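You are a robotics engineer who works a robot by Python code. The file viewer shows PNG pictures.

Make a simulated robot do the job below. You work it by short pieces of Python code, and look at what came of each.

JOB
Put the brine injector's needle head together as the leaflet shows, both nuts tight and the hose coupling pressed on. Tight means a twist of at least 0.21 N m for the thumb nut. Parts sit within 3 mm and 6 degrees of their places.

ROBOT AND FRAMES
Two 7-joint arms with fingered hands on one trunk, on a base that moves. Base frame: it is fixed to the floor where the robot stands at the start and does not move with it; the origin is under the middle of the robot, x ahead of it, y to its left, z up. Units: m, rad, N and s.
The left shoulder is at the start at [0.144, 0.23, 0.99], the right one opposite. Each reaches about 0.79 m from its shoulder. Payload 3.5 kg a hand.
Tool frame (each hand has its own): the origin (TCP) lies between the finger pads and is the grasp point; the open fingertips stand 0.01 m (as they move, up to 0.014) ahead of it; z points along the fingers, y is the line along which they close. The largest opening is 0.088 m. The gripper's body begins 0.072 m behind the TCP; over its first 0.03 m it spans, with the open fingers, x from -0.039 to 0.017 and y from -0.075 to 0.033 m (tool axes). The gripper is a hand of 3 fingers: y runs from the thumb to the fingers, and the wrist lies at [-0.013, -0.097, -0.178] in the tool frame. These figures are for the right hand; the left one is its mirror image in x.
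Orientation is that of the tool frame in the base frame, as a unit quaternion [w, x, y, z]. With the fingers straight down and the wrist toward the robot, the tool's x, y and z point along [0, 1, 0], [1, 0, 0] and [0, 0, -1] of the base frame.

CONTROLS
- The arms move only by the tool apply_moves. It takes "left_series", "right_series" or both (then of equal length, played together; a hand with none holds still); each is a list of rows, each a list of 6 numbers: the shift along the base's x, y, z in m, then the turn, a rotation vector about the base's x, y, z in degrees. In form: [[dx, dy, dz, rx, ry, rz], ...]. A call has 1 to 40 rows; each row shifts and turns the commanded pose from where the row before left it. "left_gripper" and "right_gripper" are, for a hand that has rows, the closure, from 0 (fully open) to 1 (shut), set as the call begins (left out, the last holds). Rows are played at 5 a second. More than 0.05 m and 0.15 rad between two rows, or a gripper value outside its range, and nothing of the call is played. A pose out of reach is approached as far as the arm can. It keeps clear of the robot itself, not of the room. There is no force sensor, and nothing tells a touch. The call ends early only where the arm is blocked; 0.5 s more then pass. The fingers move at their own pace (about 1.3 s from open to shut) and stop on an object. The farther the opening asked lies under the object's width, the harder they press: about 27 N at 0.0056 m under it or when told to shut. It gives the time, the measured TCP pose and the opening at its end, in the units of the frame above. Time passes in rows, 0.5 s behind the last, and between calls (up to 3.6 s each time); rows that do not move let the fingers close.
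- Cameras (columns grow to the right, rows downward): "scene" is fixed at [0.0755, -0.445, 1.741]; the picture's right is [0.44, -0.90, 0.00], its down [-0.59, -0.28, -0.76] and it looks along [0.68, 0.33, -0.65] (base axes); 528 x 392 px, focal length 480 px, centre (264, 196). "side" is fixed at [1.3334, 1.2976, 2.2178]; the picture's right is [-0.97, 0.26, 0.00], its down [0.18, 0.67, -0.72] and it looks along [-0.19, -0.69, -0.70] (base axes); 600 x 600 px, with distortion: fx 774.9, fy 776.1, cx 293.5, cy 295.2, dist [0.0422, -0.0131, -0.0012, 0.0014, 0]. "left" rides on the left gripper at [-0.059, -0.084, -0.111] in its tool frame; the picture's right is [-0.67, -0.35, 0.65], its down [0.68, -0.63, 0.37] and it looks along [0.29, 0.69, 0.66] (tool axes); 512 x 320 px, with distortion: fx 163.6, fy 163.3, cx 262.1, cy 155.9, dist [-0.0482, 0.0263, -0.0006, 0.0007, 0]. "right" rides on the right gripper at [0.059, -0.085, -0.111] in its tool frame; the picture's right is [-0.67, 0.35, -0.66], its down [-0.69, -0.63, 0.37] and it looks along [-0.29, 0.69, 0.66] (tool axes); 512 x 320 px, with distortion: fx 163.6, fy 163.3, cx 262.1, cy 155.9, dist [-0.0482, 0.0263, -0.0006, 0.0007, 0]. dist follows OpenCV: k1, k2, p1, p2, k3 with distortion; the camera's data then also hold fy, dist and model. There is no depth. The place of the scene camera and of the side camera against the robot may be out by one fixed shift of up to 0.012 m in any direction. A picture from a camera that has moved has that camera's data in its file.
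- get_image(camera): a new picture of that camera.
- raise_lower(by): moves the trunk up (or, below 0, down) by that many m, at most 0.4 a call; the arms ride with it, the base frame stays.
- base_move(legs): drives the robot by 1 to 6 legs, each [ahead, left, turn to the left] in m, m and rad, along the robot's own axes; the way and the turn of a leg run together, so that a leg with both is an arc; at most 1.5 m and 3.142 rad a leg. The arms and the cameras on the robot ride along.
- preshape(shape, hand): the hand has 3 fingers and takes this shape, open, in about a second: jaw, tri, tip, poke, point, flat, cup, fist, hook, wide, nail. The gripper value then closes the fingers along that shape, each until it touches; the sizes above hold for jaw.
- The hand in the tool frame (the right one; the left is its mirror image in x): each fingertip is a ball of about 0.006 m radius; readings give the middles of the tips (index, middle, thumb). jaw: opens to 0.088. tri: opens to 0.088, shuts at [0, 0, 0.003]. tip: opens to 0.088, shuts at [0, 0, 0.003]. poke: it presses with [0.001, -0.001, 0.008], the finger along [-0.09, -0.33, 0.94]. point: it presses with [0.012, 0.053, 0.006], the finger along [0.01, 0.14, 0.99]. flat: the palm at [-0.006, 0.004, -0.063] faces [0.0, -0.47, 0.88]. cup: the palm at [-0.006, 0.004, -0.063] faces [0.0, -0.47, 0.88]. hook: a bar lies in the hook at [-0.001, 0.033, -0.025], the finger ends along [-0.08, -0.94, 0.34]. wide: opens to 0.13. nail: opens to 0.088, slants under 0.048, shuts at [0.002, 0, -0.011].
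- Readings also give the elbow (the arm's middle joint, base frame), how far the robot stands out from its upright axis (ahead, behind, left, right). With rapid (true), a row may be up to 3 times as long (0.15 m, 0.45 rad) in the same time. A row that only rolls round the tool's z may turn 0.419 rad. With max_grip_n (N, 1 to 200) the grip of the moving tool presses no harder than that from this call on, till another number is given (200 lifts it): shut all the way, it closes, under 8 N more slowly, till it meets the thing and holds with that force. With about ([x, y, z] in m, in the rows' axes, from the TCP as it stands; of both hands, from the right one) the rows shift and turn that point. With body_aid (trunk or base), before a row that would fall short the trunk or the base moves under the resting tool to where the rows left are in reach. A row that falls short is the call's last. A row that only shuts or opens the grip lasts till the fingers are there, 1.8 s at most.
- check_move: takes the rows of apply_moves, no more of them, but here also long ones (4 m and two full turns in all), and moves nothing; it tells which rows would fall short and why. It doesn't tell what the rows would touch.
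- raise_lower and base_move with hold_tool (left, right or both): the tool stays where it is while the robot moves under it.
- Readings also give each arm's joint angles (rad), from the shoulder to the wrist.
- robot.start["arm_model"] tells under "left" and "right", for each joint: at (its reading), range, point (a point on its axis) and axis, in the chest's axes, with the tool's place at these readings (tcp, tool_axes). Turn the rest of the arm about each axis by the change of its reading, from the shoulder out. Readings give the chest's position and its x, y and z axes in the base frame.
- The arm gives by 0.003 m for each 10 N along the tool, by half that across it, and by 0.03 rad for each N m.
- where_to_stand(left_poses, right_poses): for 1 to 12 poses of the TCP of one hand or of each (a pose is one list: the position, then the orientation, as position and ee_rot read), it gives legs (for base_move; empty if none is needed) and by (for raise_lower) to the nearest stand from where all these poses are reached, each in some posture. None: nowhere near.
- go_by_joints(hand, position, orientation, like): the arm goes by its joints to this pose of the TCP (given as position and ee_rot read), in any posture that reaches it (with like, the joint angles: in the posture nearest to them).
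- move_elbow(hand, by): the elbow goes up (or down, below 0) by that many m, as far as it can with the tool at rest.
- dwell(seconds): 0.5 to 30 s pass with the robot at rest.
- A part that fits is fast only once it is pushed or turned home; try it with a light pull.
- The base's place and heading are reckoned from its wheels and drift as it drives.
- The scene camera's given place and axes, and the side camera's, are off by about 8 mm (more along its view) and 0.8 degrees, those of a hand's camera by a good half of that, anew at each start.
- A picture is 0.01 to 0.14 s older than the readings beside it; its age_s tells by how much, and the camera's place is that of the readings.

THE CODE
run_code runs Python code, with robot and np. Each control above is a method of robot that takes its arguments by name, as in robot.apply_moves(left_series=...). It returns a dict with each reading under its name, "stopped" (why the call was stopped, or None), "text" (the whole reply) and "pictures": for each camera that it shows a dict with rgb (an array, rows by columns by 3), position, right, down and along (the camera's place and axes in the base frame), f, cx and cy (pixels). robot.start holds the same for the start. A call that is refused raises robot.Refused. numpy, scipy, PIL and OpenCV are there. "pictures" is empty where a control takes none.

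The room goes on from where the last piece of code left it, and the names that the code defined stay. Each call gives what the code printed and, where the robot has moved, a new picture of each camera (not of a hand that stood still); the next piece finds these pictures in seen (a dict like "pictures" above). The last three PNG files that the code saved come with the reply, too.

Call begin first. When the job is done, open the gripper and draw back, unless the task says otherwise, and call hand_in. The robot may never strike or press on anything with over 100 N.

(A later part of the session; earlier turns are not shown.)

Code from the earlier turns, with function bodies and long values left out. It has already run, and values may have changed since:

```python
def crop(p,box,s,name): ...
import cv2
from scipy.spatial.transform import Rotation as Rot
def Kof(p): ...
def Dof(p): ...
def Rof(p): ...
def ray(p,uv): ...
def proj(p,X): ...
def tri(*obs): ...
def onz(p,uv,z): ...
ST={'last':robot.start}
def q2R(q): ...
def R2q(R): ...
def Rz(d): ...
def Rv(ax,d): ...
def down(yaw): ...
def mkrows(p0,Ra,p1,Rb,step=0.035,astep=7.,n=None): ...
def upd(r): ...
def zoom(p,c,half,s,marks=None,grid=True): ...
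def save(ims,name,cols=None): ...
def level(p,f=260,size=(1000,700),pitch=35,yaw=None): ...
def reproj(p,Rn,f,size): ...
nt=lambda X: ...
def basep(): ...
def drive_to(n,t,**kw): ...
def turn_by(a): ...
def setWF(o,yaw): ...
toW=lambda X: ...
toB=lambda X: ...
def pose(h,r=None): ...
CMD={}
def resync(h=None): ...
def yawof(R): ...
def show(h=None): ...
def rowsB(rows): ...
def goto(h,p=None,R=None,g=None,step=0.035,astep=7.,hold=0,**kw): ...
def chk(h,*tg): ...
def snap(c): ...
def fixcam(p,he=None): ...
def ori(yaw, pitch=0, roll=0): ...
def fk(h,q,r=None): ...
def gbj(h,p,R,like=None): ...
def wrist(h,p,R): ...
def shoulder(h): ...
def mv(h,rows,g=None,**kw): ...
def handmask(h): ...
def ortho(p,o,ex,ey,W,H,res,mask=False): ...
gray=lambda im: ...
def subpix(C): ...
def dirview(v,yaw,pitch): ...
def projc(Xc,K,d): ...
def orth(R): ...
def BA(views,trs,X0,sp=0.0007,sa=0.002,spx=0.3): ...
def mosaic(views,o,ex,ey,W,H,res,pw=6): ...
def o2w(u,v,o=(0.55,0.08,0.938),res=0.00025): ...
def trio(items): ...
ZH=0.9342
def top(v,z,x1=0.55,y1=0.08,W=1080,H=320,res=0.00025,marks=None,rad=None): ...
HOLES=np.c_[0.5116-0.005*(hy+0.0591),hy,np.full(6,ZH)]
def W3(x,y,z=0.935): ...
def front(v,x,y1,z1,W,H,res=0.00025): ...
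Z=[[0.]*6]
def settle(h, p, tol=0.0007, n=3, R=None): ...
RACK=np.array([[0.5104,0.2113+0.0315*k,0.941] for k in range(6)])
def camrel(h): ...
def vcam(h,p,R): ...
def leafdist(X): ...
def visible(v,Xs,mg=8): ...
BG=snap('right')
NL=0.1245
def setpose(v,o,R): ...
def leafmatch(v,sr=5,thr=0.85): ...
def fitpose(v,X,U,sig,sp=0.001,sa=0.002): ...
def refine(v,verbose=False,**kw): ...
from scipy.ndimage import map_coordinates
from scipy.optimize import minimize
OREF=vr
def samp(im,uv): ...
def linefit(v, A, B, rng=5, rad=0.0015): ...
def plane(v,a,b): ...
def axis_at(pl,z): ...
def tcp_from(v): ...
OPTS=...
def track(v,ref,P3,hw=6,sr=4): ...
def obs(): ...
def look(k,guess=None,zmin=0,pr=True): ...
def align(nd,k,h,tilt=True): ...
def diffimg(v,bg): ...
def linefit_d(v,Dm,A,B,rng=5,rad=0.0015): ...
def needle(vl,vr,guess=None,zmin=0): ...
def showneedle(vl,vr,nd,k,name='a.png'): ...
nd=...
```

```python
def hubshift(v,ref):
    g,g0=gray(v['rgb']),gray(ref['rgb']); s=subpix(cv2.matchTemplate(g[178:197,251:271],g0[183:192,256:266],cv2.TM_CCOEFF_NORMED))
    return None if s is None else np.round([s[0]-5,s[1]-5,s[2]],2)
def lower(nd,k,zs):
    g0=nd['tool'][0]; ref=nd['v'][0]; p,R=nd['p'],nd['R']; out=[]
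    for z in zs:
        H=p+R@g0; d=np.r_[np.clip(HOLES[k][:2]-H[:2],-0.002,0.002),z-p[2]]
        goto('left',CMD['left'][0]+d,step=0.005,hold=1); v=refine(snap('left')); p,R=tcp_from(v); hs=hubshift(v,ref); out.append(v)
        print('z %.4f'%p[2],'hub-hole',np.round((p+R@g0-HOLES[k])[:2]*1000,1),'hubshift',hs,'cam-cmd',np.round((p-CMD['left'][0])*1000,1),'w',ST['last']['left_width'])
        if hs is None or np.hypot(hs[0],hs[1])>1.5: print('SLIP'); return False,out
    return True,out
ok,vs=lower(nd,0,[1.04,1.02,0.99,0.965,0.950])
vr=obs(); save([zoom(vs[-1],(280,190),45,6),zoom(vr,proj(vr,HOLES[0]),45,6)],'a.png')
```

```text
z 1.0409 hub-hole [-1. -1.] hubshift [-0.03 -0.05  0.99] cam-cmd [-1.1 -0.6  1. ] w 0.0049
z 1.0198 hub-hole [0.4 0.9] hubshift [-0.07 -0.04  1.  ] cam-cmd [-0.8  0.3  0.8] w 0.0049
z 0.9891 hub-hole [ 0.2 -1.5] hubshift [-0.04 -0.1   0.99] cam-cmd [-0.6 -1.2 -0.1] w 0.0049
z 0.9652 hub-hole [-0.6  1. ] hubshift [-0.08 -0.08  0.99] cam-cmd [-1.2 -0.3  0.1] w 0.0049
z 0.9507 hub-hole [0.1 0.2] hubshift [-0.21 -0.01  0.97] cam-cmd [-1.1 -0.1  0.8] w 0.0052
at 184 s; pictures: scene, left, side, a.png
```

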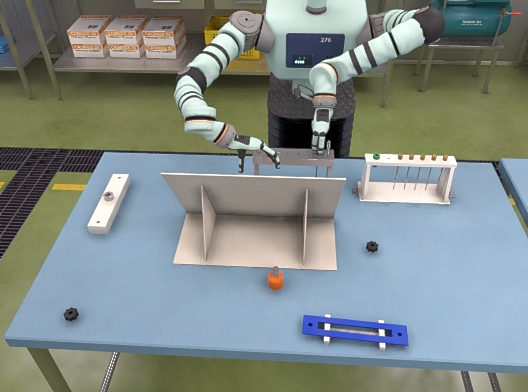

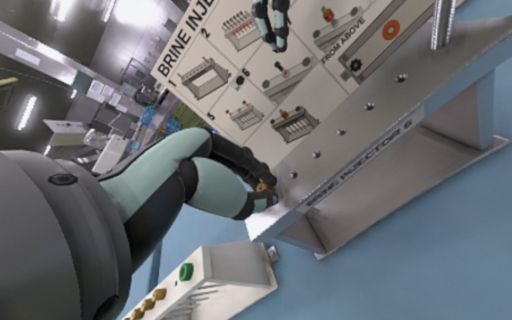

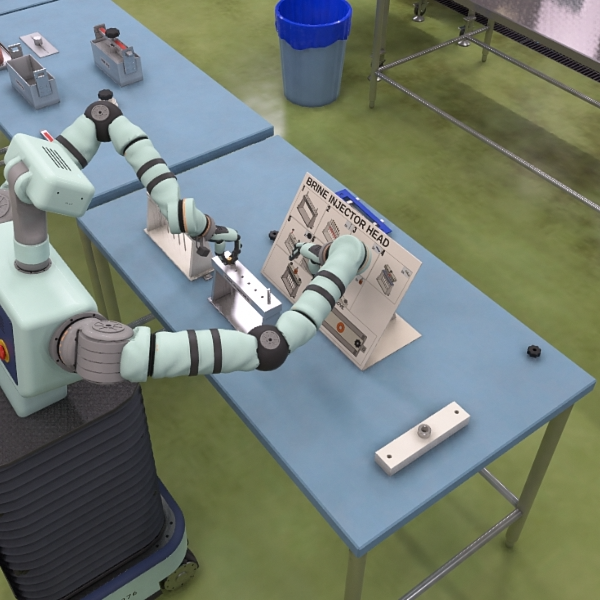

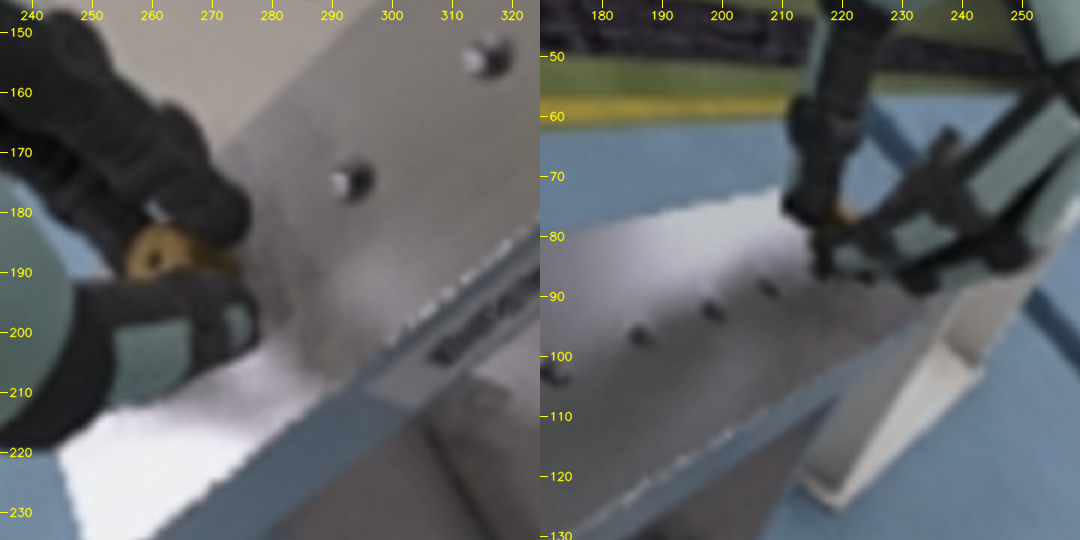

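```python
mv('left',[[0,0,-0.0015,0,0,0]]*3+Z); v=refine(snap('left')); print(tcp_from(v)[0],hubshift(v,vs[-1]))
mv('left',Z,0.68); print(ST['last']['left_width']); va=refine(snap('left'))
goto('left',CMD['left'][0]+[0,0,0.065],step=0.015,hold=1); vb=refine(snap('left')); vr=obs()
hb=HOLES[0]+[0,0,0.014]
save([zoom(va,proj(va,hb),25,10,proj(va,hb)),zoom(vb,proj(vb,hb),25,10,proj(vb,hb)),zoom(vr,proj(vr,hb),25,10,proj(vr,[hb,HOLES[0]]))],'a.png')
```

```text
[0.5097 0.0084 0.9454] [-0.03  0.09  0.98]
0.0285
at 189 s; pictures: scene, left, side, a.png
```

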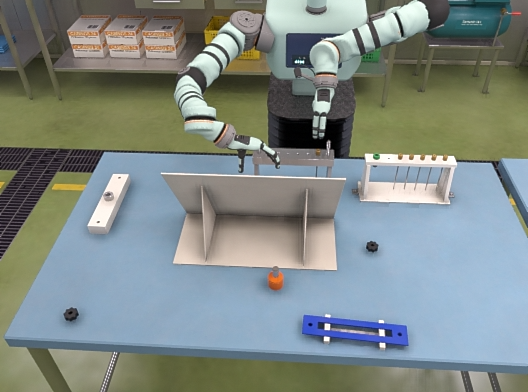

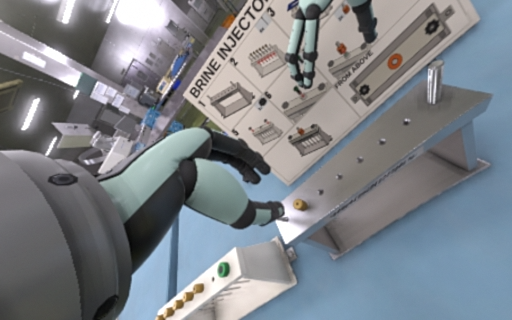

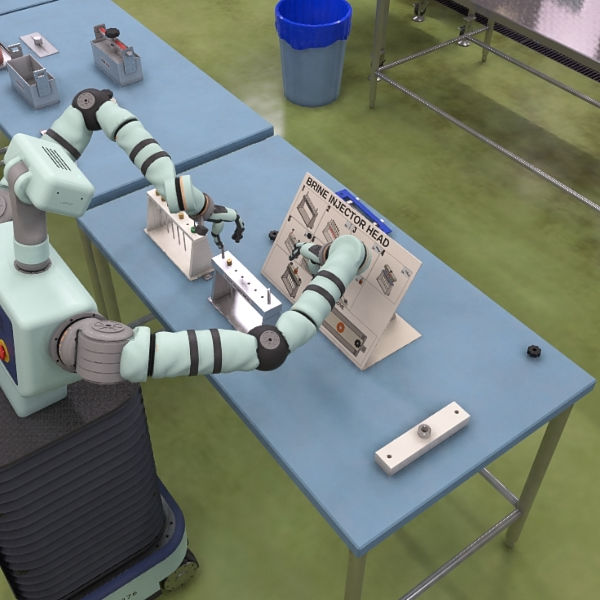

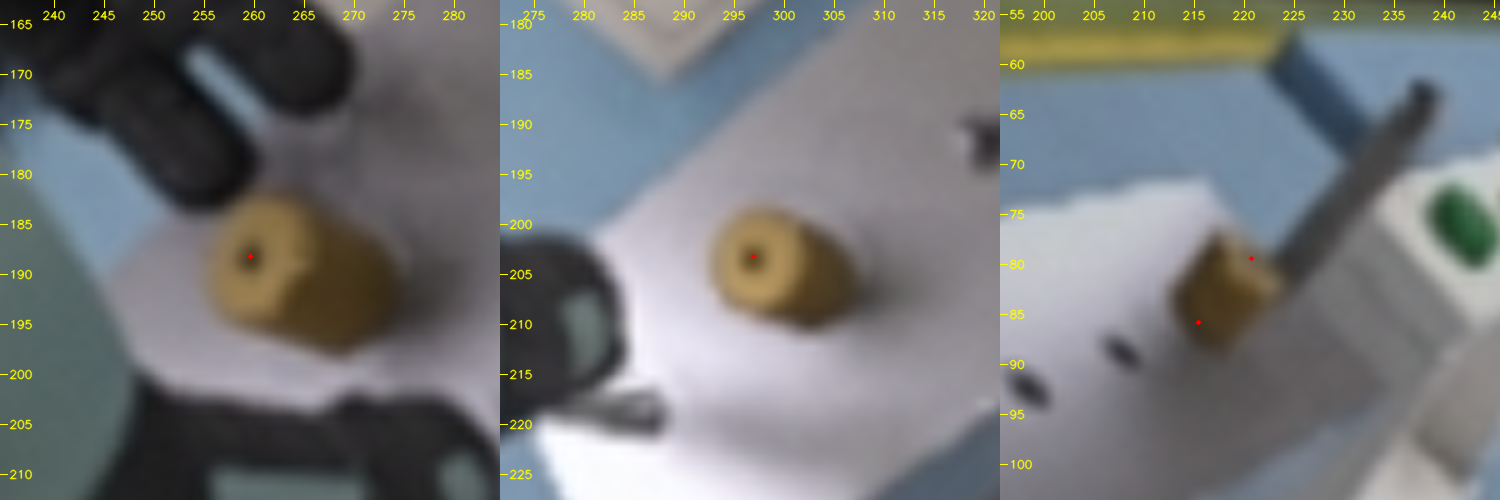

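```python
def tool_pt(h,uv,z):
    v=vcam(h,np.zeros(3),np.eye(3)); return onz(v,uv,z)
print(tool_pt('left',(262.6,186.8),-0.0016),tool_pt('left',(261,187.3),-0.0016))
def hubdot(v,X,r=3):
    u=proj(v,X); a,b=int(round(u[0])),int(round(u[1])); g=cv2.GaussianBlur(gray(v['rgb']),(0,0),0.7)-cv2.GaussianBlur(gray(v['rgb']),(0,0),2.0)
    s=subpix(-g[b-r:b+r+1,a-r:a+r+1]); return None if s is None else np.array([s[0]+a-r,s[1]+b-r])
def pick(j):
    global BG
    p=CMD['left'][0]; goto('left',[p[0],p[1],max(p[2],1.02)],down(0),g=0.66)
    goto('left',np.r_[RACK[j][:2],1.02]); goto('left',np.r_[RACK[j][:2],0.96],step=0.02,hold=1)
    goto('left',np.r_[RACK[j][:2],0.9392],step=0.008,hold=2)
    for i in range(3):
        v=snap('left'); u=hubdot(v,RACK[j]); zt=(pose('left')[0][2]+tcp_from(v)[0][2])/2
        if u is None: print('no dot'); break
        t=tool_pt('left',u,zt-0.941); print('hub in tool mm',np.round(t*1000,1)); e=np.array([t[1]-0.0005,t[0]-0.0003,0.9392-zt])
        if np.abs(e).max()<0.001: break
        mv('left',[[*np.clip(e*0.8,-0.003,0.003),0,0,0]]+Z)
    mv('left',Z,1.0,max_grip_n=7); r=mv('left',Z*2); print(r['left_width'],r['left_fingertips']); vb=snap('left'); BG=snap('right')
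    p=CMD['left'][0].copy(); goto('left',p+[0,0,0.02],step=0.005); goto('left',p+[0,0,0.135],step=0.012); goto('left',[p[0],p[1],1.125],step=0.02)
    vc=snap('left'); print('w',ST['last']['left_width'])
    return [zoom(x,(290,195),(45,35),6) for x in (v,vb,vc)]
def approach(k):
    goto('left',np.r_[HOLES[k][:2],1.125],step=0.02); goto('left',np.r_[HOLES[k][:2],ZH+NL+0.02],step=0.015,hold=3)
    nd=look(k); return nd
save(pick(1),'b.png'); nd=approach(1); showneedle(*nd['v'],nd,1)
```

```text
[-0.0002  0.0016 -0.0016] [ 0.0016  0.0024 -0.0016]
hub in tool mm [ 0.7  1.9 -1.4]
hub in tool mm [-0.6  1.  -0.7]
hub in tool mm [ 0.3  0.2 -2.1]
0.006 [[-0.0071, 0.0089, 0.0033], [0.0075, 0.0095, 0.0027], [0.0001, -0.0094, 0.0022]]
w 0.0055
tip-hole mm [-3.8 -0.  19. ] E miss [-4.8 -0.3] tilt deg [-2.8 -0.8] tool tip [  0.7  -2.3 124.5] s [7.3 2.6] n 10 cam-cmd [-1.6 -0.6 -1. ]
at 208 s; pictures: scene, left, side, b.png, a.png
```

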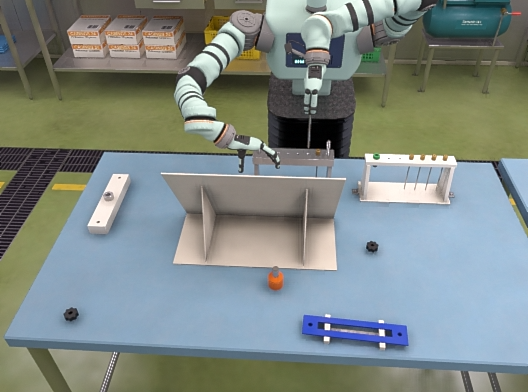

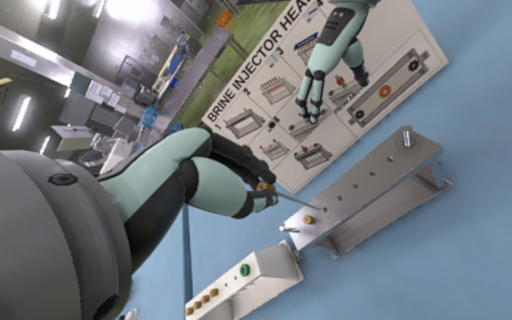

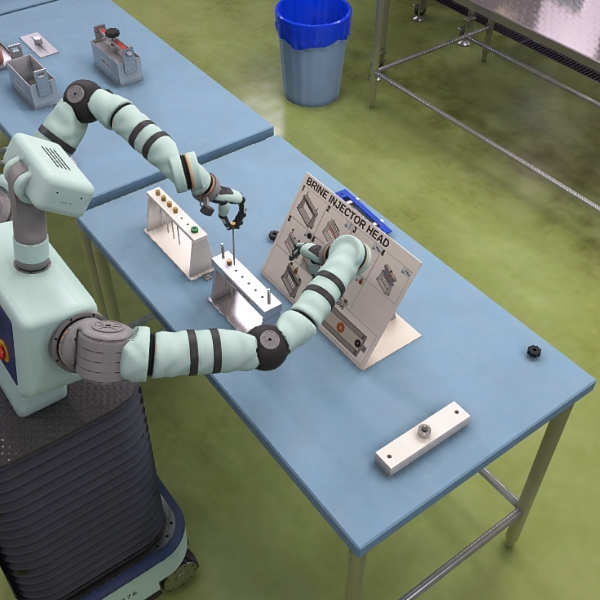

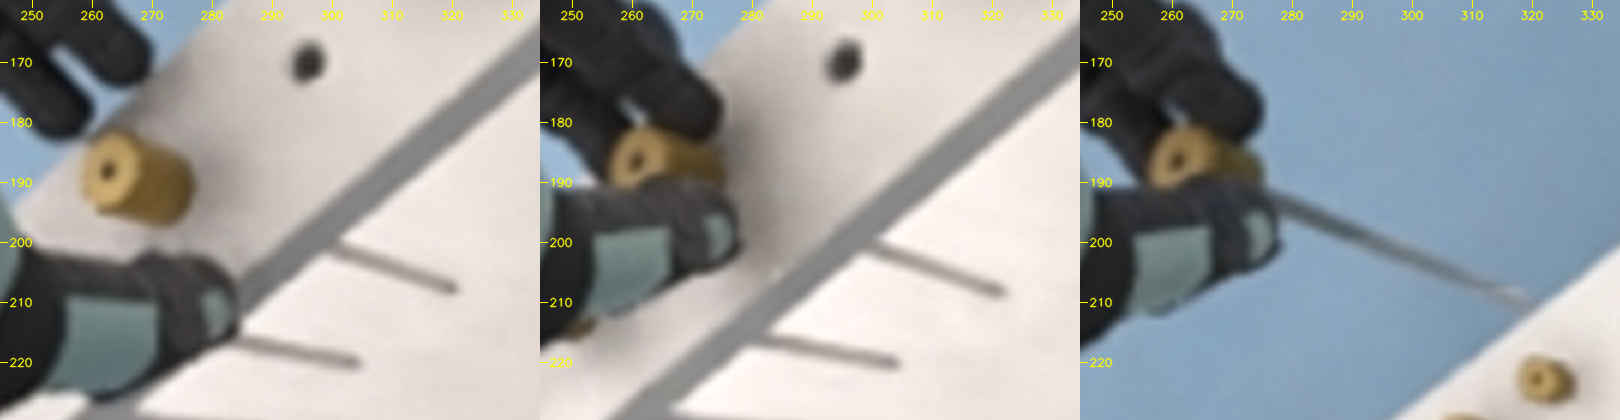

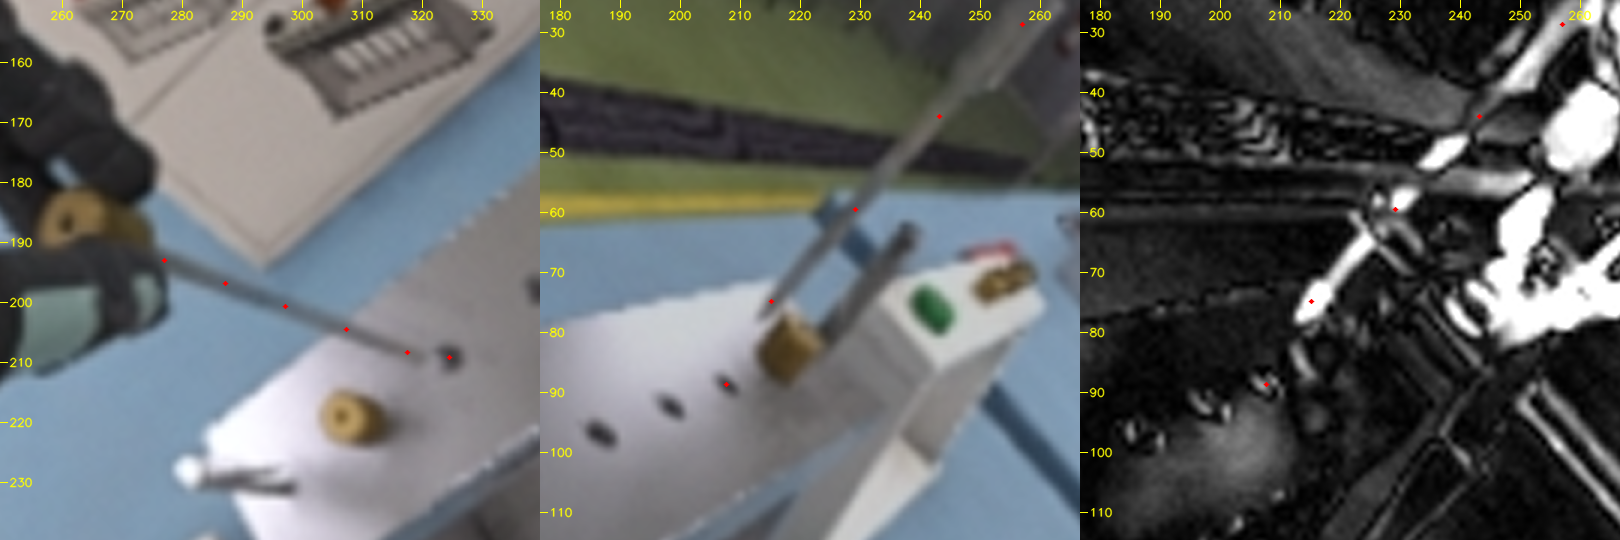

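```python
def needle(vl,vr,guess=None,zmin=0):
    p,R=tcp_from(vl); u=hubdot(vl,p+R@np.array([0.001,0.002,-0.002]),4); g0=tool_pt('left',u,-0.002)
    g1=guess[1] if guess is not None else np.array([0.001,0.0,NL])
    at=lambda z:p+R@(g0+(g1-g0)*(z+0.002)/(NL+0.002)); zl=min(NL-0.004,p[2]-zmin); vr['D']=diffimg(vr,BG)
    a,b,s1=linefit(vl,at(0.022),at(zl))
    H=at(-0.002); uH=proj(vr,H); zz=np.linspace(max(0.03,p[2]-0.995),zl,40); X=np.array([at(z) for z in zz]); uv=proj(vr,X)
    t=uv[-1]-uH; Ln=np.linalg.norm(t); t/=Ln; n=np.array([-t[1],t[0]]); ss=((uv-uH)@t/Ln)[:,None]
    w=(vr['f']*0.0015/((X-vr['position'])@vr['along']))[:,None]; im=cv2.GaussianBlur(np.sqrt(np.maximum(vr['D'],6)),(0,0),0.5)[...,None]
    ds=np.arange(-10,10,0.05); sc=[]
    for d in ds:
        c=uv+n*d*ss; sc.append(np.mean((samp(im,c+n*w*0.6)+samp(im,c-n*w*0.6))/2-(samp(im,c+n*(w+1.5))+samp(im,c-n*(w+1.5)))/2))
    d=ds[int(np.argmax(sc))]; c_,d_=uv[0]+n*d*ss[0],uv[-1]+n*d
    pl=[plane(vl,a,b),plane(vr,c_,d_)]; T=axis_at(pl,p[2]-NL); E=axis_at(pl,ZH); dirn=(T-H)/np.linalg.norm(T-H)
    return dict(E=E,T=T,H=H,tool=(g0,R.T@(T-p)),px=(a,b,c_,d_),s=(s1,max(sc)),p=p,R=R,dirn=dirn)
def approach(k):
    global BG
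    goto('left',np.r_[HOLES[k][:2],1.125],step=0.02,hold=2); BG=snap('right'); goto('left',np.r_[HOLES[k][:2],ZH+NL+0.02],step=0.015,hold=2)
    return look(k)
def centre(nd,k):
    align(nd,k,0.006); nd=look(k,nd['tool'])
    for i in range(4):
        align(nd,k,0.003,tilt=np.abs(nd['dirn'][:2]).max()>0.015); nd=look(k,nd['tool'])
        if np.linalg.norm(nd['miss'])<0.0009: break
    return nd
nd=approach(1); nd=centre(nd,1); showneedle(*nd['v'],nd,1)
```

```text
tip-hole mm [-4.1  0.5 19.9] E miss [-5.   0.5] tilt deg [-2.5  0.1] tool tip [  1.5  -2.8 124.5] s [7.5 4.4] n 9 cam-cmd [-1.4 -1.  -0.1]
tip-hole mm [0.2 0.5 5.9] E miss [0.1 0.5] tilt deg [-0.4  0.2] tool tip [  1.3  -3.5 124.5] s [7.4 3.4] n 10 cam-cmd [-0.4 -1.  -0.2]
tip-hole mm [-0.7  0.2  3.3] E miss [-0.8  0.2] tilt deg [-0.4  0.2] tool tip [  1.2  -3.4 124.5] s [7.6 4.2] n 10 cam-cmd [-1.3 -0.7  0.2]
at 212 s; pictures: scene, left, side, a.png
```

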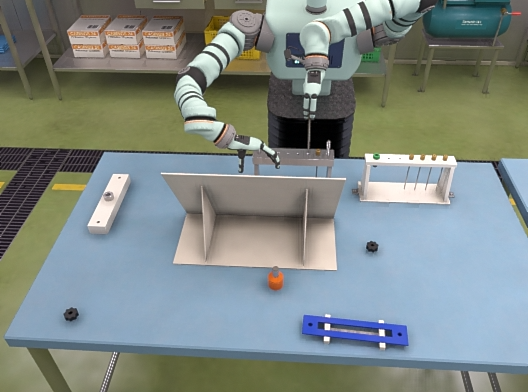

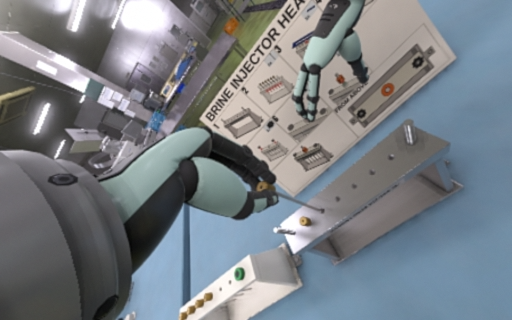

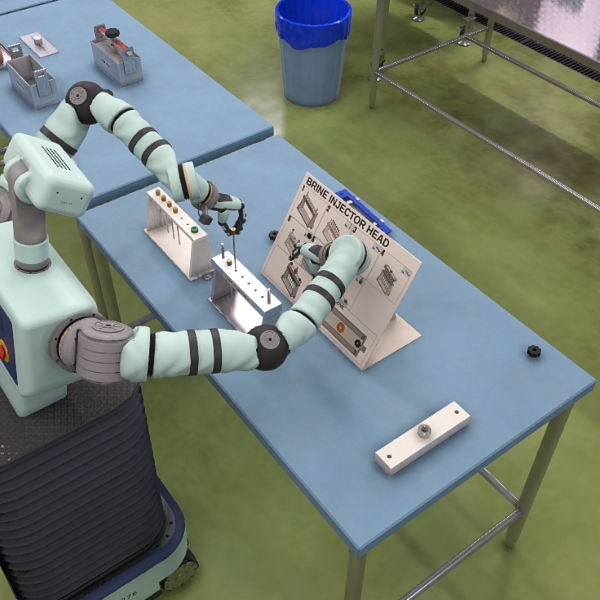

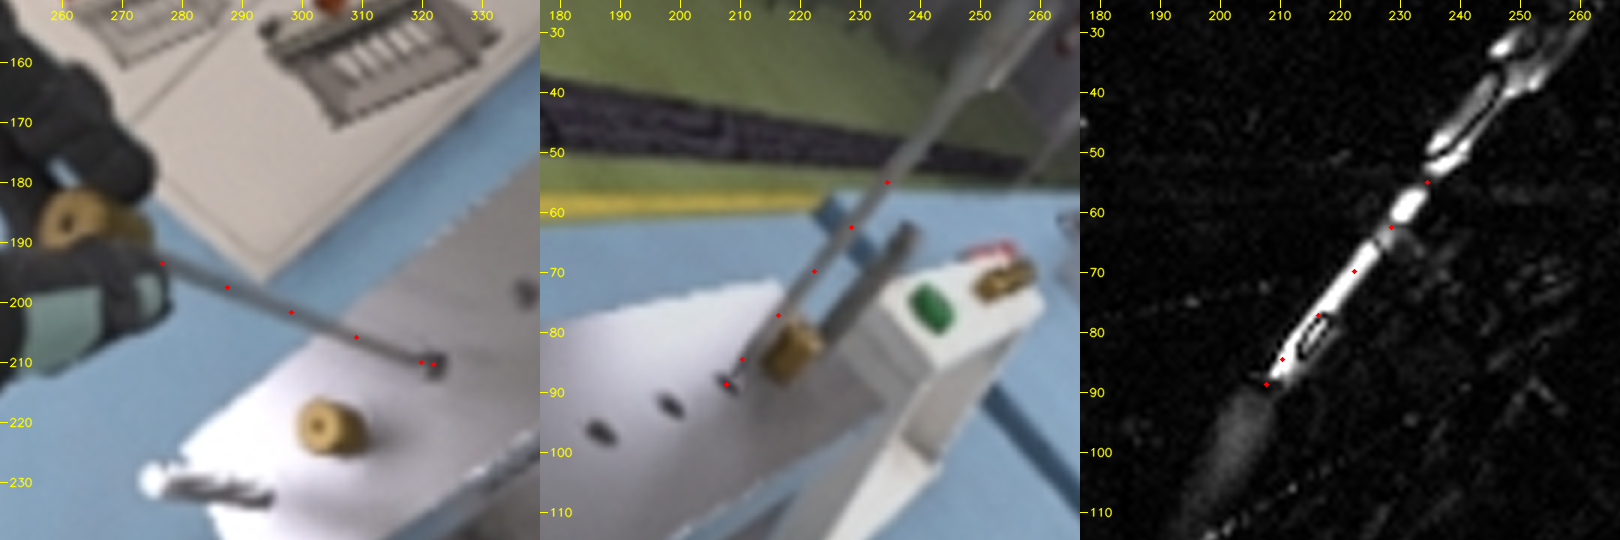

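```python
def lower(nd,k,zs):
    g0=nd['tool'][0]; ref=nd['v'][0]; p,R=nd['p'],nd['R']; out=[]
    for z in zs:
        H=p+R@g0; d=np.r_[np.clip(0.5*(HOLES[k][:2]-H[:2]),-0.0015,0.0015),z-p[2]]
        goto('left',CMD['left'][0]+d,step=0.005,hold=1); v=refine(snap('left')); p,R=tcp_from(v); hs=hubshift(v,ref); out.append(v)
        print(' z %.4f'%p[2],'hub-hole',np.round((p+R@g0-HOLES[k])[:2]*1000,1),'hubshift',hs,'w',ST['last']['left_width'])
        if z>0.948 and (hs is None or np.hypot(hs[0],hs[1])>1.5): print('SLIP'); return False,out
    return True,out
def insert(nd,k):
    assert np.linalg.norm(nd['miss'])<0.0012
    ref=nd['v'][0]; m=-0.5*nd['miss']
    mv('left',[[m[0],m[1],-0.001,0,0,0]]+[[0,0,-0.002,0,0,0]]*4+Z); nd=look(k,nd['tool'],zmin=ZH+0.004); hs=hubshift(nd['v'][0],ref); print('hs',hs)
    if np.linalg.norm(nd['miss'])>0.0016 or hs is None or np.hypot(hs[0],hs[1])>1.0: showneedle(*nd['v'],nd,k,'c.png'); raise RuntimeError('check')
    ok,vs=lower(nd,k,[1.04,1.015,0.985,0.955,0.946])
    if not ok: raise RuntimeError('slip')
    mv('left',Z,0.68); va=refine(snap('left'))
    goto('left',CMD['left'][0]+[0,0,0.075],step=0.015,hold=1); vb=refine(snap('left')); vr=obs(); hb=HOLES[k]+[0,0,0.014]
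    return [zoom(va,proj(va,hb),22,8,proj(va,hb)),zoom(vb,proj(vb,hb),22,8,proj(vb,hb)),zoom(vr,proj(vr,hb),22,8,proj(vr,[hb,HOLES[k]]))]
save(insert(nd,1),'c.png')
save(pick(2),'b.png'); nd=approach(2); nd=centre(nd,2); showneedle(*nd['v'],nd,2)
```

```text
tip-hole mm [-0.3  0.1 -5.7] E miss [-0.2  0.1] tilt deg [-0.7  0. ] tool tip [  0.6  -4.2 124.4] s [7.4 3.7] n 10 cam-cmd [-0.4 -0.1  0.2]
hs [-0.05 -0.01  1.  ]
 z 1.0402 hub-hole [ 0.4 -0.5] hubshift [-0.06  0.04  1.  ] w 0.0054
 z 1.0144 hub-hole [-0.2 -0.1] hubshift [0.03 0.17 0.97] w 0.0044
 z 0.9850 hub-hole [-0.1 -0.7] hubshift [0.07 0.19 0.97] w 0.0044
 z 0.9550 hub-hole [ 0.5 -0.5] hubshift [-0.05 -0.09  0.98] w 0.0047
 z 0.9467 hub-hole [0.1 0.4] hubshift [-0.26 -0.31  0.96] w 0.0048
hub in tool mm [ 0.1  1.5 -1.9]
0.0061 [[-0.0066, 0.0075, 0.0032], [0.0075, 0.0082, 0.0037], [0.0004, -0.0112, 0.002]]
w 0.0048
Traceback (most recent call last):
  File "code43", line 3, in needle
    p,R=tcp_from(vl); u=hubdot(vl,p+R@np.array([0.001,0.002,-0.002]),4); g0=tool_pt('left',u,-0.002)
                                                                            ~~~~~~~^^^^^^^^^^^^^^^^^
  File "code42", line 3, in tool_pt
    v=vcam(h,np.zeros(3),np.eye(3)); return onz(v,uv,z)
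                                            ~~~^^^^^^^^
  File "code2", line 20, in onz
    o,d=ray(p,uv);return o+d*(z-o[2])/d[2]
        ~~~^^^^^^
  File "code2", line 9, in ray
    x=cv2.undistortPointsIter(np.array([[uv]],float),Kof(p),Dof(p),None,None,(3,50,1e-9))[0,0]
      ~~~~~~~~~~~~~~~~~~~~~~~^^^^^^^^^^^^^^^^^^^^^^^^^^^^^^^^^^^^^^^^^^^^^^^^^^^^^^^^^^^^
cv2.error: OpenCV(4.12.0) /io/opencv/modules/calib3d/src/undistort.dispatch.cpp:538: error: (-215:Assertion failed) npoints >= 0 && src.isContinuous() && (depth == CV_32F || depth == CV_64F) in function 'undistortPoints'
at 243 s; pictures: scene, left, side, c.png, b.png
```

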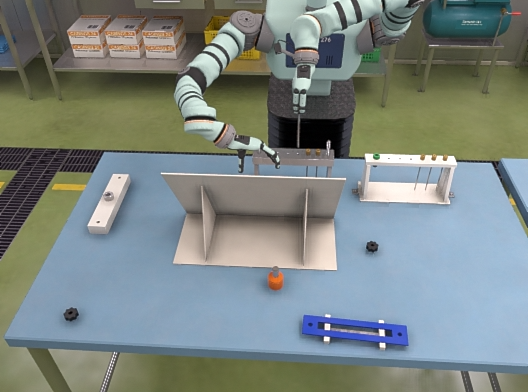

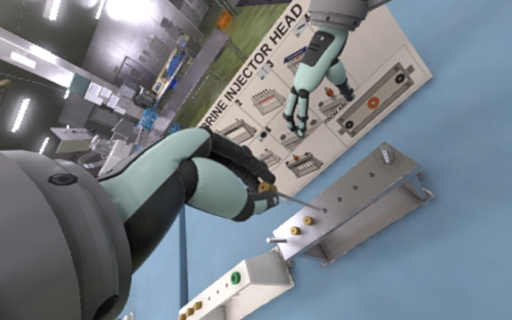

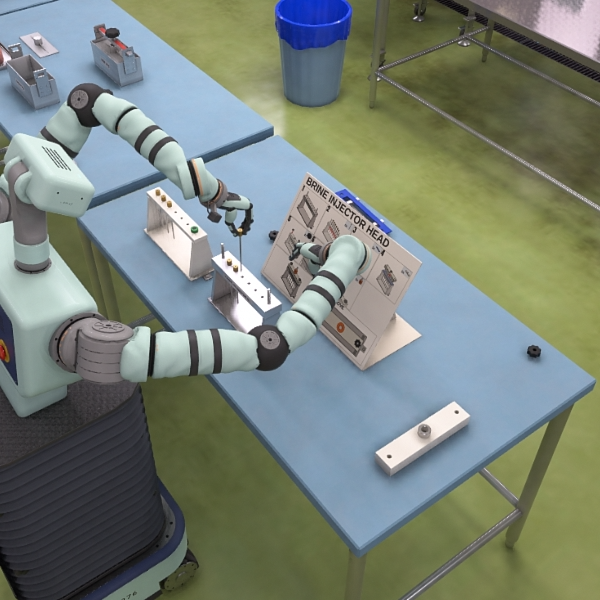

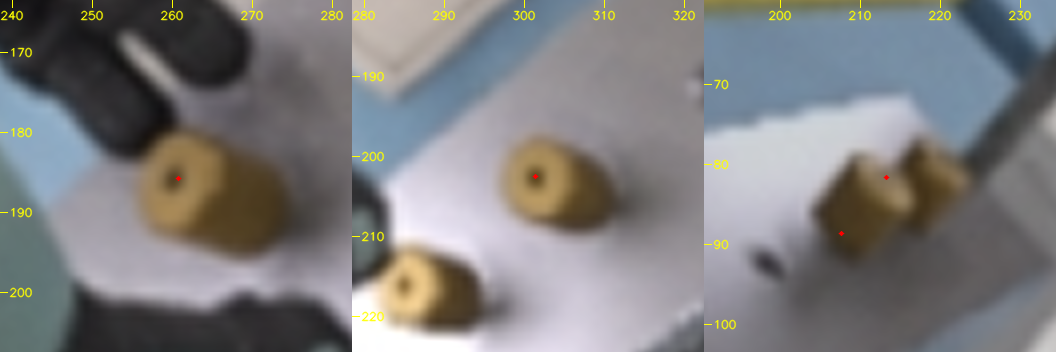

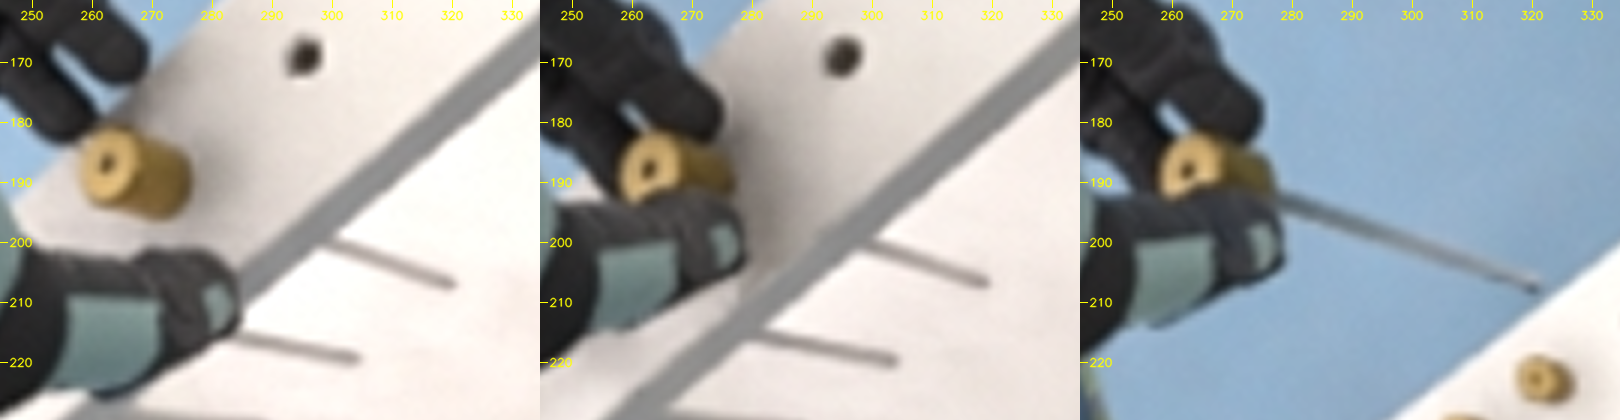

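```python
def hubdot(v,X,r=3):
    u=proj(v,X); a,b=int(round(u[0])),int(round(u[1])); G0=v['rgb'][...,0].astype(np.float32); g=cv2.GaussianBlur(G0,(0,0),0.7); best=None
    ang=np.arange(8)*np.pi/4
    for y in range(b-r,b+r+1):
        for x in range(a-r,a+r+1):
            s=map_coordinates(g,[y+2.4*np.sin(ang),x+2.0*np.cos(ang)],order=1).min()-g[y,x]
            if best is None or s>best[0]: best=(s,x,y)
    _,x,y=best; s=subpix(-g[y-1:y+2,x-1:x+2]); return np.array([x,y],float) if s is None else np.array([s[0]+x-1,s[1]+y-1])
nd=look(2); print(nd['tool']); nd=centre(nd,2); showneedle(*nd['v'],nd,2)
```

```text
tip-hole mm [-3.2 -0.9 19.8] E miss [-3.7 -0.9] tilt deg [-1.5  0.1] tool tip [  0.6  -2.4 124.5] s [7.3 4.8] n 9 cam-cmd [-1.  -1.2 -0.2]
(array([ 0.0001,  0.0012, -0.002 ]), array([ 0.0006, -0.0024,  0.1245]))
tip-hole mm [-1.8 -2.8  5.8] E miss [-1.8 -2.9] tilt deg [-0.4 -1. ] tool tip [ -2.7  -3.3 124.5] s [7.  5.3] n 9 cam-cmd [-1.6 -1.5 -0.4]
tip-hole mm [ 0.1 -1.5  3.1] E miss [ 0.1 -1.6] tilt deg [-0.2 -0.5] tool tip [ -2.8  -3.6 124.4] s [7.7 4.7] n 9 cam-cmd [-1.1 -2.1 -0.3]
tip-hole mm [-1.8 -0.4  3.6] E miss [-1.8 -0.5] tilt deg [-1.  -0.8] tool tip [ -3.6  -5.4 124.4] s [7.5 5.4] n 9 cam-cmd [-1.2 -1.6  0.3]
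tip-hole mm [0.7 7.  2.9] E miss [0.7 7.1] tilt deg [0.3 2.8] tool tip [  2.   -5.  124.5] s [7.5 4. ] n 9 cam-cmd [-1.2 -0.8  0.1]
tip-hole mm [-0.3  0.5  2.8] E miss [-0.3  0.5] tilt deg [-0.1  0.3] tool tip [  2.1  -5.4 124.4] s [7.2 5.1] n 9 cam-cmd [-1.2 -0.9 -0.2]
at 247 s; pictures: scene, left, side, a.png
```

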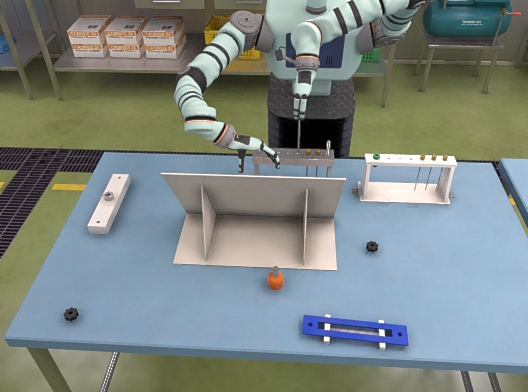

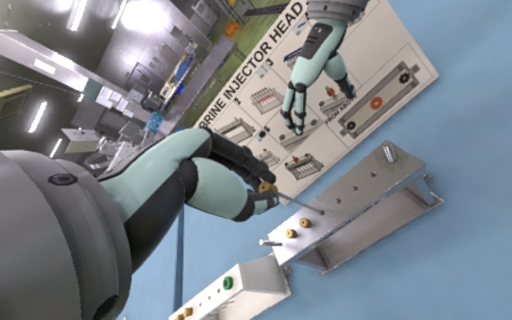

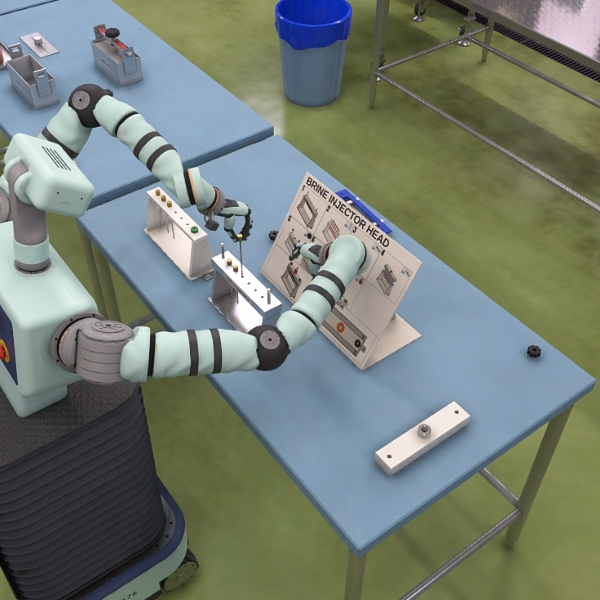

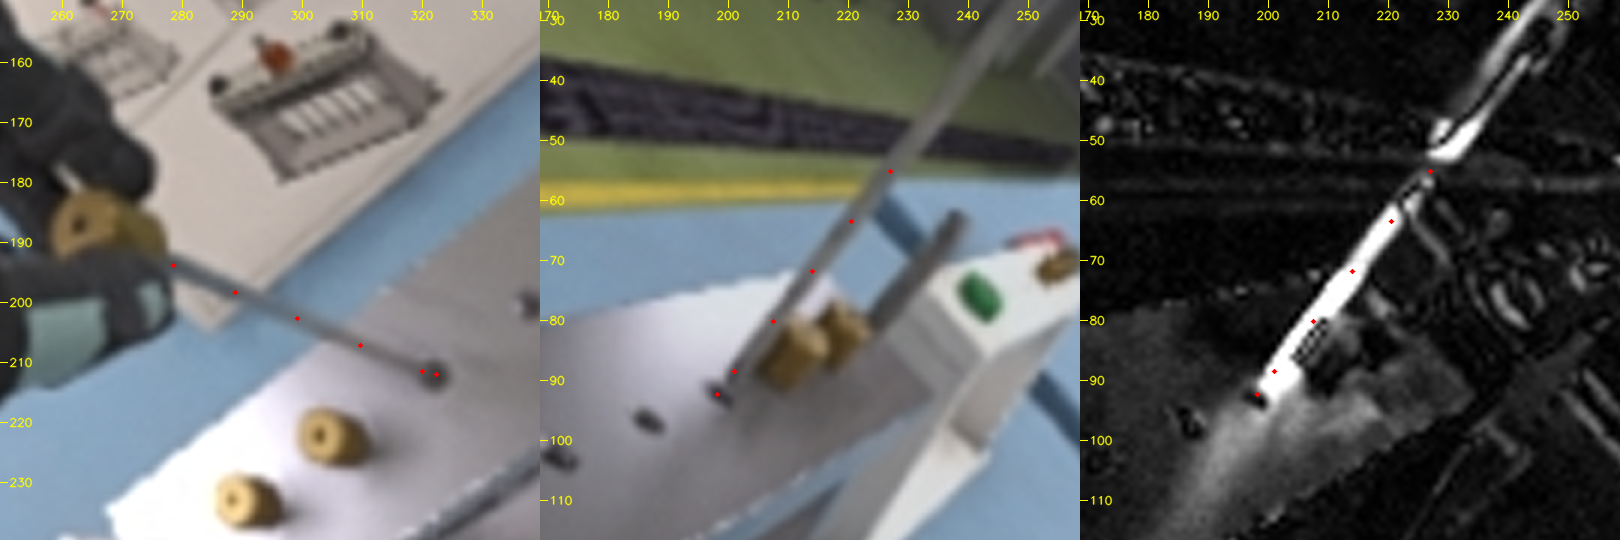

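```python
def insert(nd,k):
    assert np.linalg.norm(nd['miss'])<0.0012
    for zt,lim in ((-0.0015,0.002),(-0.007,0.0016)):
        ref=nd['v'][0]; m=-0.5*nd['miss']; dz=ZH+zt-nd['T'][2]
        mv('left',[[m[0]/2,m[1]/2,dz/2,0,0,0]]*2); nd=look(k,nd['tool'],zmin=ZH+0.004); hs=hubshift(nd['v'][0],ref); print('hs',hs)
        if np.linalg.norm(nd['miss'])>lim or hs is None or np.hypot(hs[0],hs[1])>1.2: showneedle(*nd['v'],nd,k,'c.png'); ST['nd']=nd; raise RuntimeError('check')
    ok,vs=lower(nd,k,[1.04,1.015,0.985,0.955,0.946])
    if not ok: raise RuntimeError('slip')
    mv('left',Z,0.68); va=refine(snap('left'))
    goto('left',CMD['left'][0]+[0,0,0.075],step=0.015,hold=1); vb=refine(snap('left')); vr=obs(); hb=HOLES[k]+[0,0,0.014]
    return [zoom(va,proj(va,hb),22,8,proj(va,hb)),zoom(vb,proj(vb,hb),22,8,proj(vb,hb)),zoom(vr,proj(vr,hb),22,8,proj(vr,[hb,HOLES[k]]))]
nd=look(2,nd['tool'])
save(insert(nd,2),'c.png')
save(pick(3),'b.png'); nd=approach(3); nd=centre(nd,3); showneedle(*nd['v'],nd,3)
```

```text
tip-hole mm [-0.3  0.5  2.8] E miss [-0.3  0.5] tilt deg [-0.1  0.3] tool tip [  2.1  -5.4 124.4] s [7.4 4.9] n 9 cam-cmd [-1.2 -0.9 -0.2]
tip-hole mm [ 0.3  0.1 -0.9] E miss [0.3 0.1] tilt deg [-0.   0.5] tool tip [  2.4  -5.2 124.4] s [7.5 4.7] n 9 cam-cmd [-1.  -1.4  0.5]
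hs [-0.01 -0.06  1.  ]
tip-hole mm [-0.2 -0.2 -7.1] E miss [-0.2 -0.2] tilt deg [-0.3  0.7] tool tip [  2.7  -5.7 124.3] s [7.2 4.5] n 9 cam-cmd [-0.7 -1.9  0.4]
hs [-0.01 -0.08  1.  ]
 z 1.0395 hub-hole [ 0.4 -0.4] hubshift [ 0.1  -0.09  0.99] w 0.0056
 z 1.0152 hub-hole [-1.  -0.6] hubshift [ 0.12 -0.1   0.99] w 0.0056
 z 0.9845 hub-hole [-0.7  1.1] hubshift [ 0.12 -0.08  0.99] w 0.0056
 z 0.9560 hub-hole [0.1 0.7] hubshift [-0.02 -0.09  1.  ] w 0.0056
 z 0.9462 hub-hole [-0.2 -0.4] hubshift [-0.13 -0.14  0.99] w 0.0057
hub in tool mm [ 0.6  2.5 -0.6]
hub in tool mm [ 0.5  0.5 -2.2]
0.0006 [[-0.0069, 0.0035, 0.0035], [0.0077, 0.0075, 0.004], [-0.0001, -0.0119, 0.0028]]
w 0.0012
tip-hole mm [-3.6 -4.9 20.6] E miss [-4.8 -6.9] tilt deg [-4.2 -2.2] tool tip [ -3.8  -2.  124.5] s [6.5 3.9] n 7 cam-cmd [-1.6 -1.5  0.6]
tip-hole mm [-1.2 -0.4  5.7] E miss [-1.1 -0.7] tilt deg [-0.5 -0.3] tool tip [ -4.   -3.3 124.5] s [7.3 3.7] n 6 cam-cmd [-1.7 -1.2  0.4]
tip-hole mm [-0.1 -0.5  3.1] E miss [-0.1 -0.7] tilt deg [-1.1 -0.4] tool tip [ -4.3  -4.4 124.4] s [7.4 3.3] n 6 cam-cmd [-0.5 -1.5  0.5]
at 282 s; pictures: scene, left, side, c.png, b.png, a.png
```

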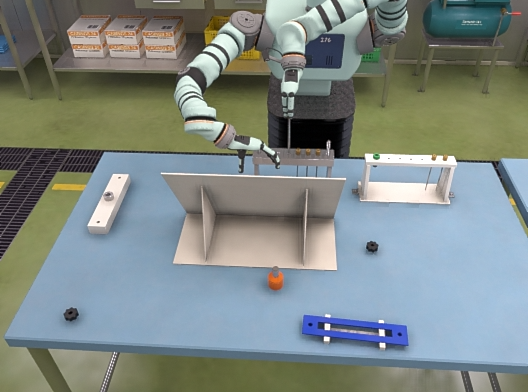

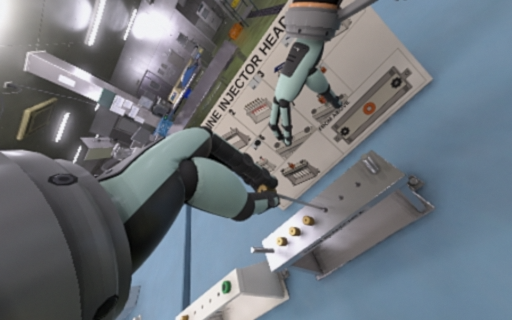

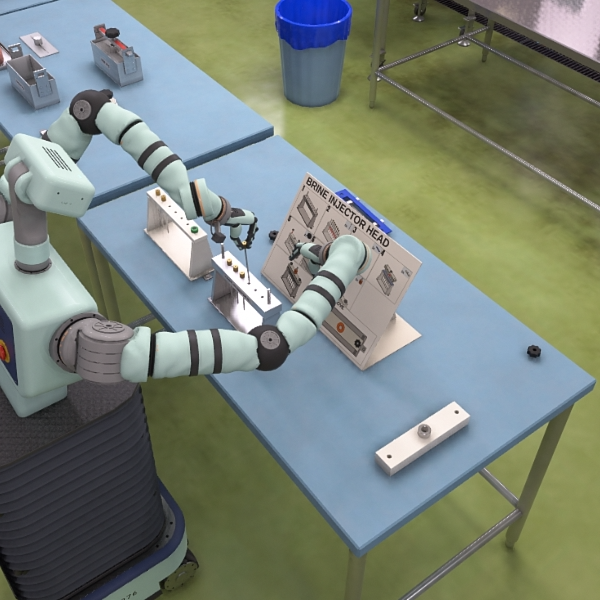

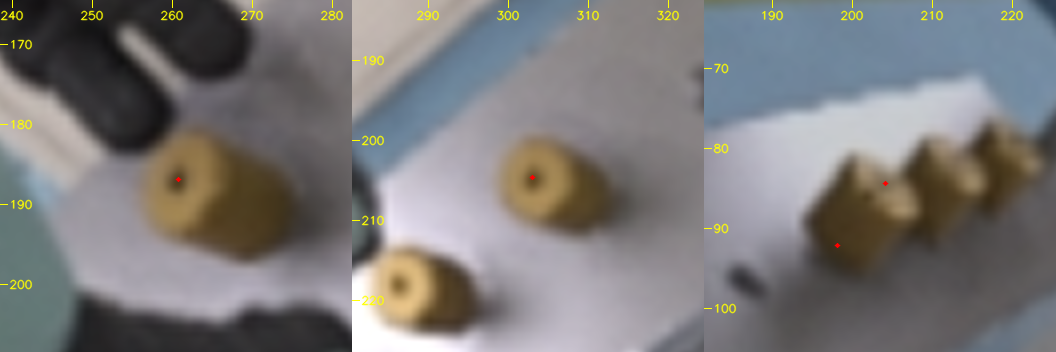

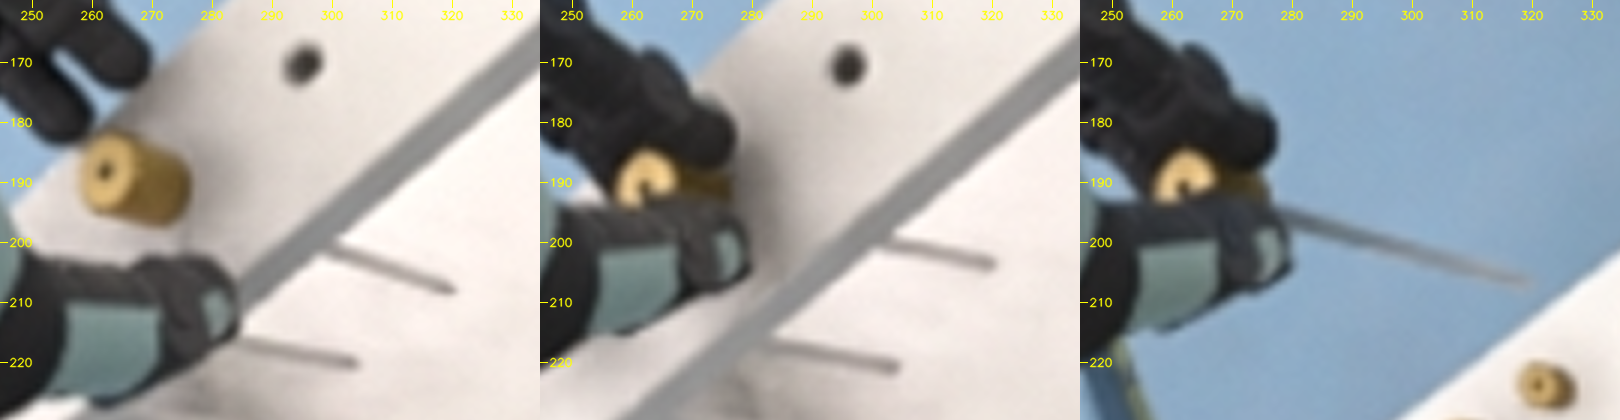

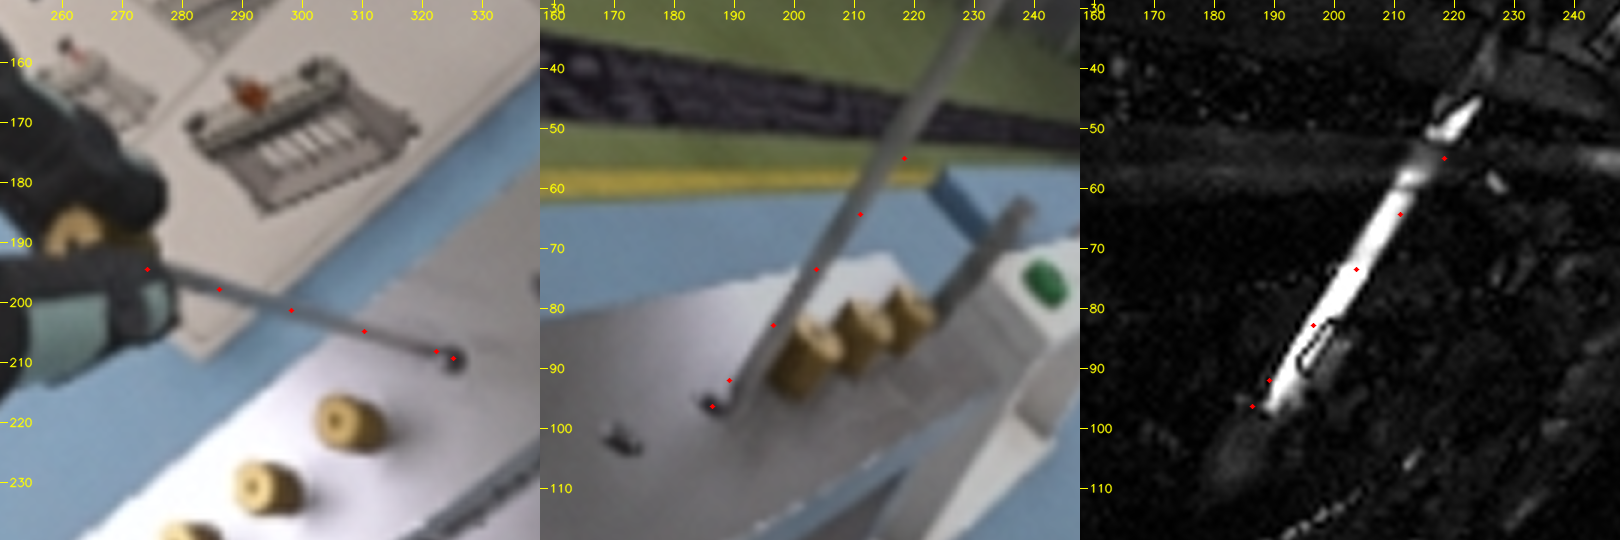

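```python
def needle(vl,vr,guess=None,zmin=0):
    p,R=tcp_from(vl); g0,g1=(np.array([0.001,0.0,0]),guess[1] if guess is not None else np.array([0.001,0.0,NL]))
    at=lambda z:p+R@(g0+(g1-g0)*z/NL); zl=min(NL-0.004,p[2]-zmin); vr['D']=diffimg(vr,BG)
    a,b,s1=linefit(vl,at(0.024),at(zl),rng=6); c,d,s2=linefit_d(vr,vr['D'],at(max(0.03,p[2]-0.997)),at(zl),rng=9)
    pl=[plane(vl,a,b),plane(vr,c,d)]; T,H=axis_at(pl,p[2]-NL),axis_at(pl,p[2]); E=axis_at(pl,ZH)
    return dict(E=E,T=T,H=H,tool=(R.T@(H-p),R.T@(T-p)),px=(a,b,c,d),s=(s1,s2),p=p,R=R,dirn=(T-H)/np.linalg.norm(T-H))
nd=look(3); print(nd['tool'],tool_pt('left',(262.3,190.5),-0.002))
nd=centre(nd,3); print(nd['tool']); showneedle(*nd['v'],nd,3)
```

```text
tip-hole mm [1.9 1.1 3.1] E miss [2.1 1.1] tilt deg [ 3.8 -0.1] tool tip [ -2.7  -2.5 124.6] s [7.5 4.9] n 6 cam-cmd [-0.5 -1.5  0.6]
(array([ 0.0022, -0.0014, -0.    ]), array([-0.0027, -0.0025,  0.1246])) [ 0.0015 -0.0016 -0.002 ]
tip-hole mm [0.5 0.5 6.9] E miss [0.4 0.5] tilt deg [-0.5 -0.3] tool tip [ -2.5  -2.7 124.5] s [7.4 5.3] n 5 cam-cmd [ 0.1 -1.1  1.3]
tip-hole mm [-0.2  0.3  1.9] E miss [-0.2  0.3] tilt deg [-0.6 -0.4] tool tip [ -2.3  -2.4 124.5] s [7.2 5.6] n 5 cam-cmd [-0.6 -1.   0.2]
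(array([0.0032, 0.0003, 0.0001]), array([-0.0023, -0.0024,  0.1245]))
at 284 s; pictures: scene, left, side, a.png
```

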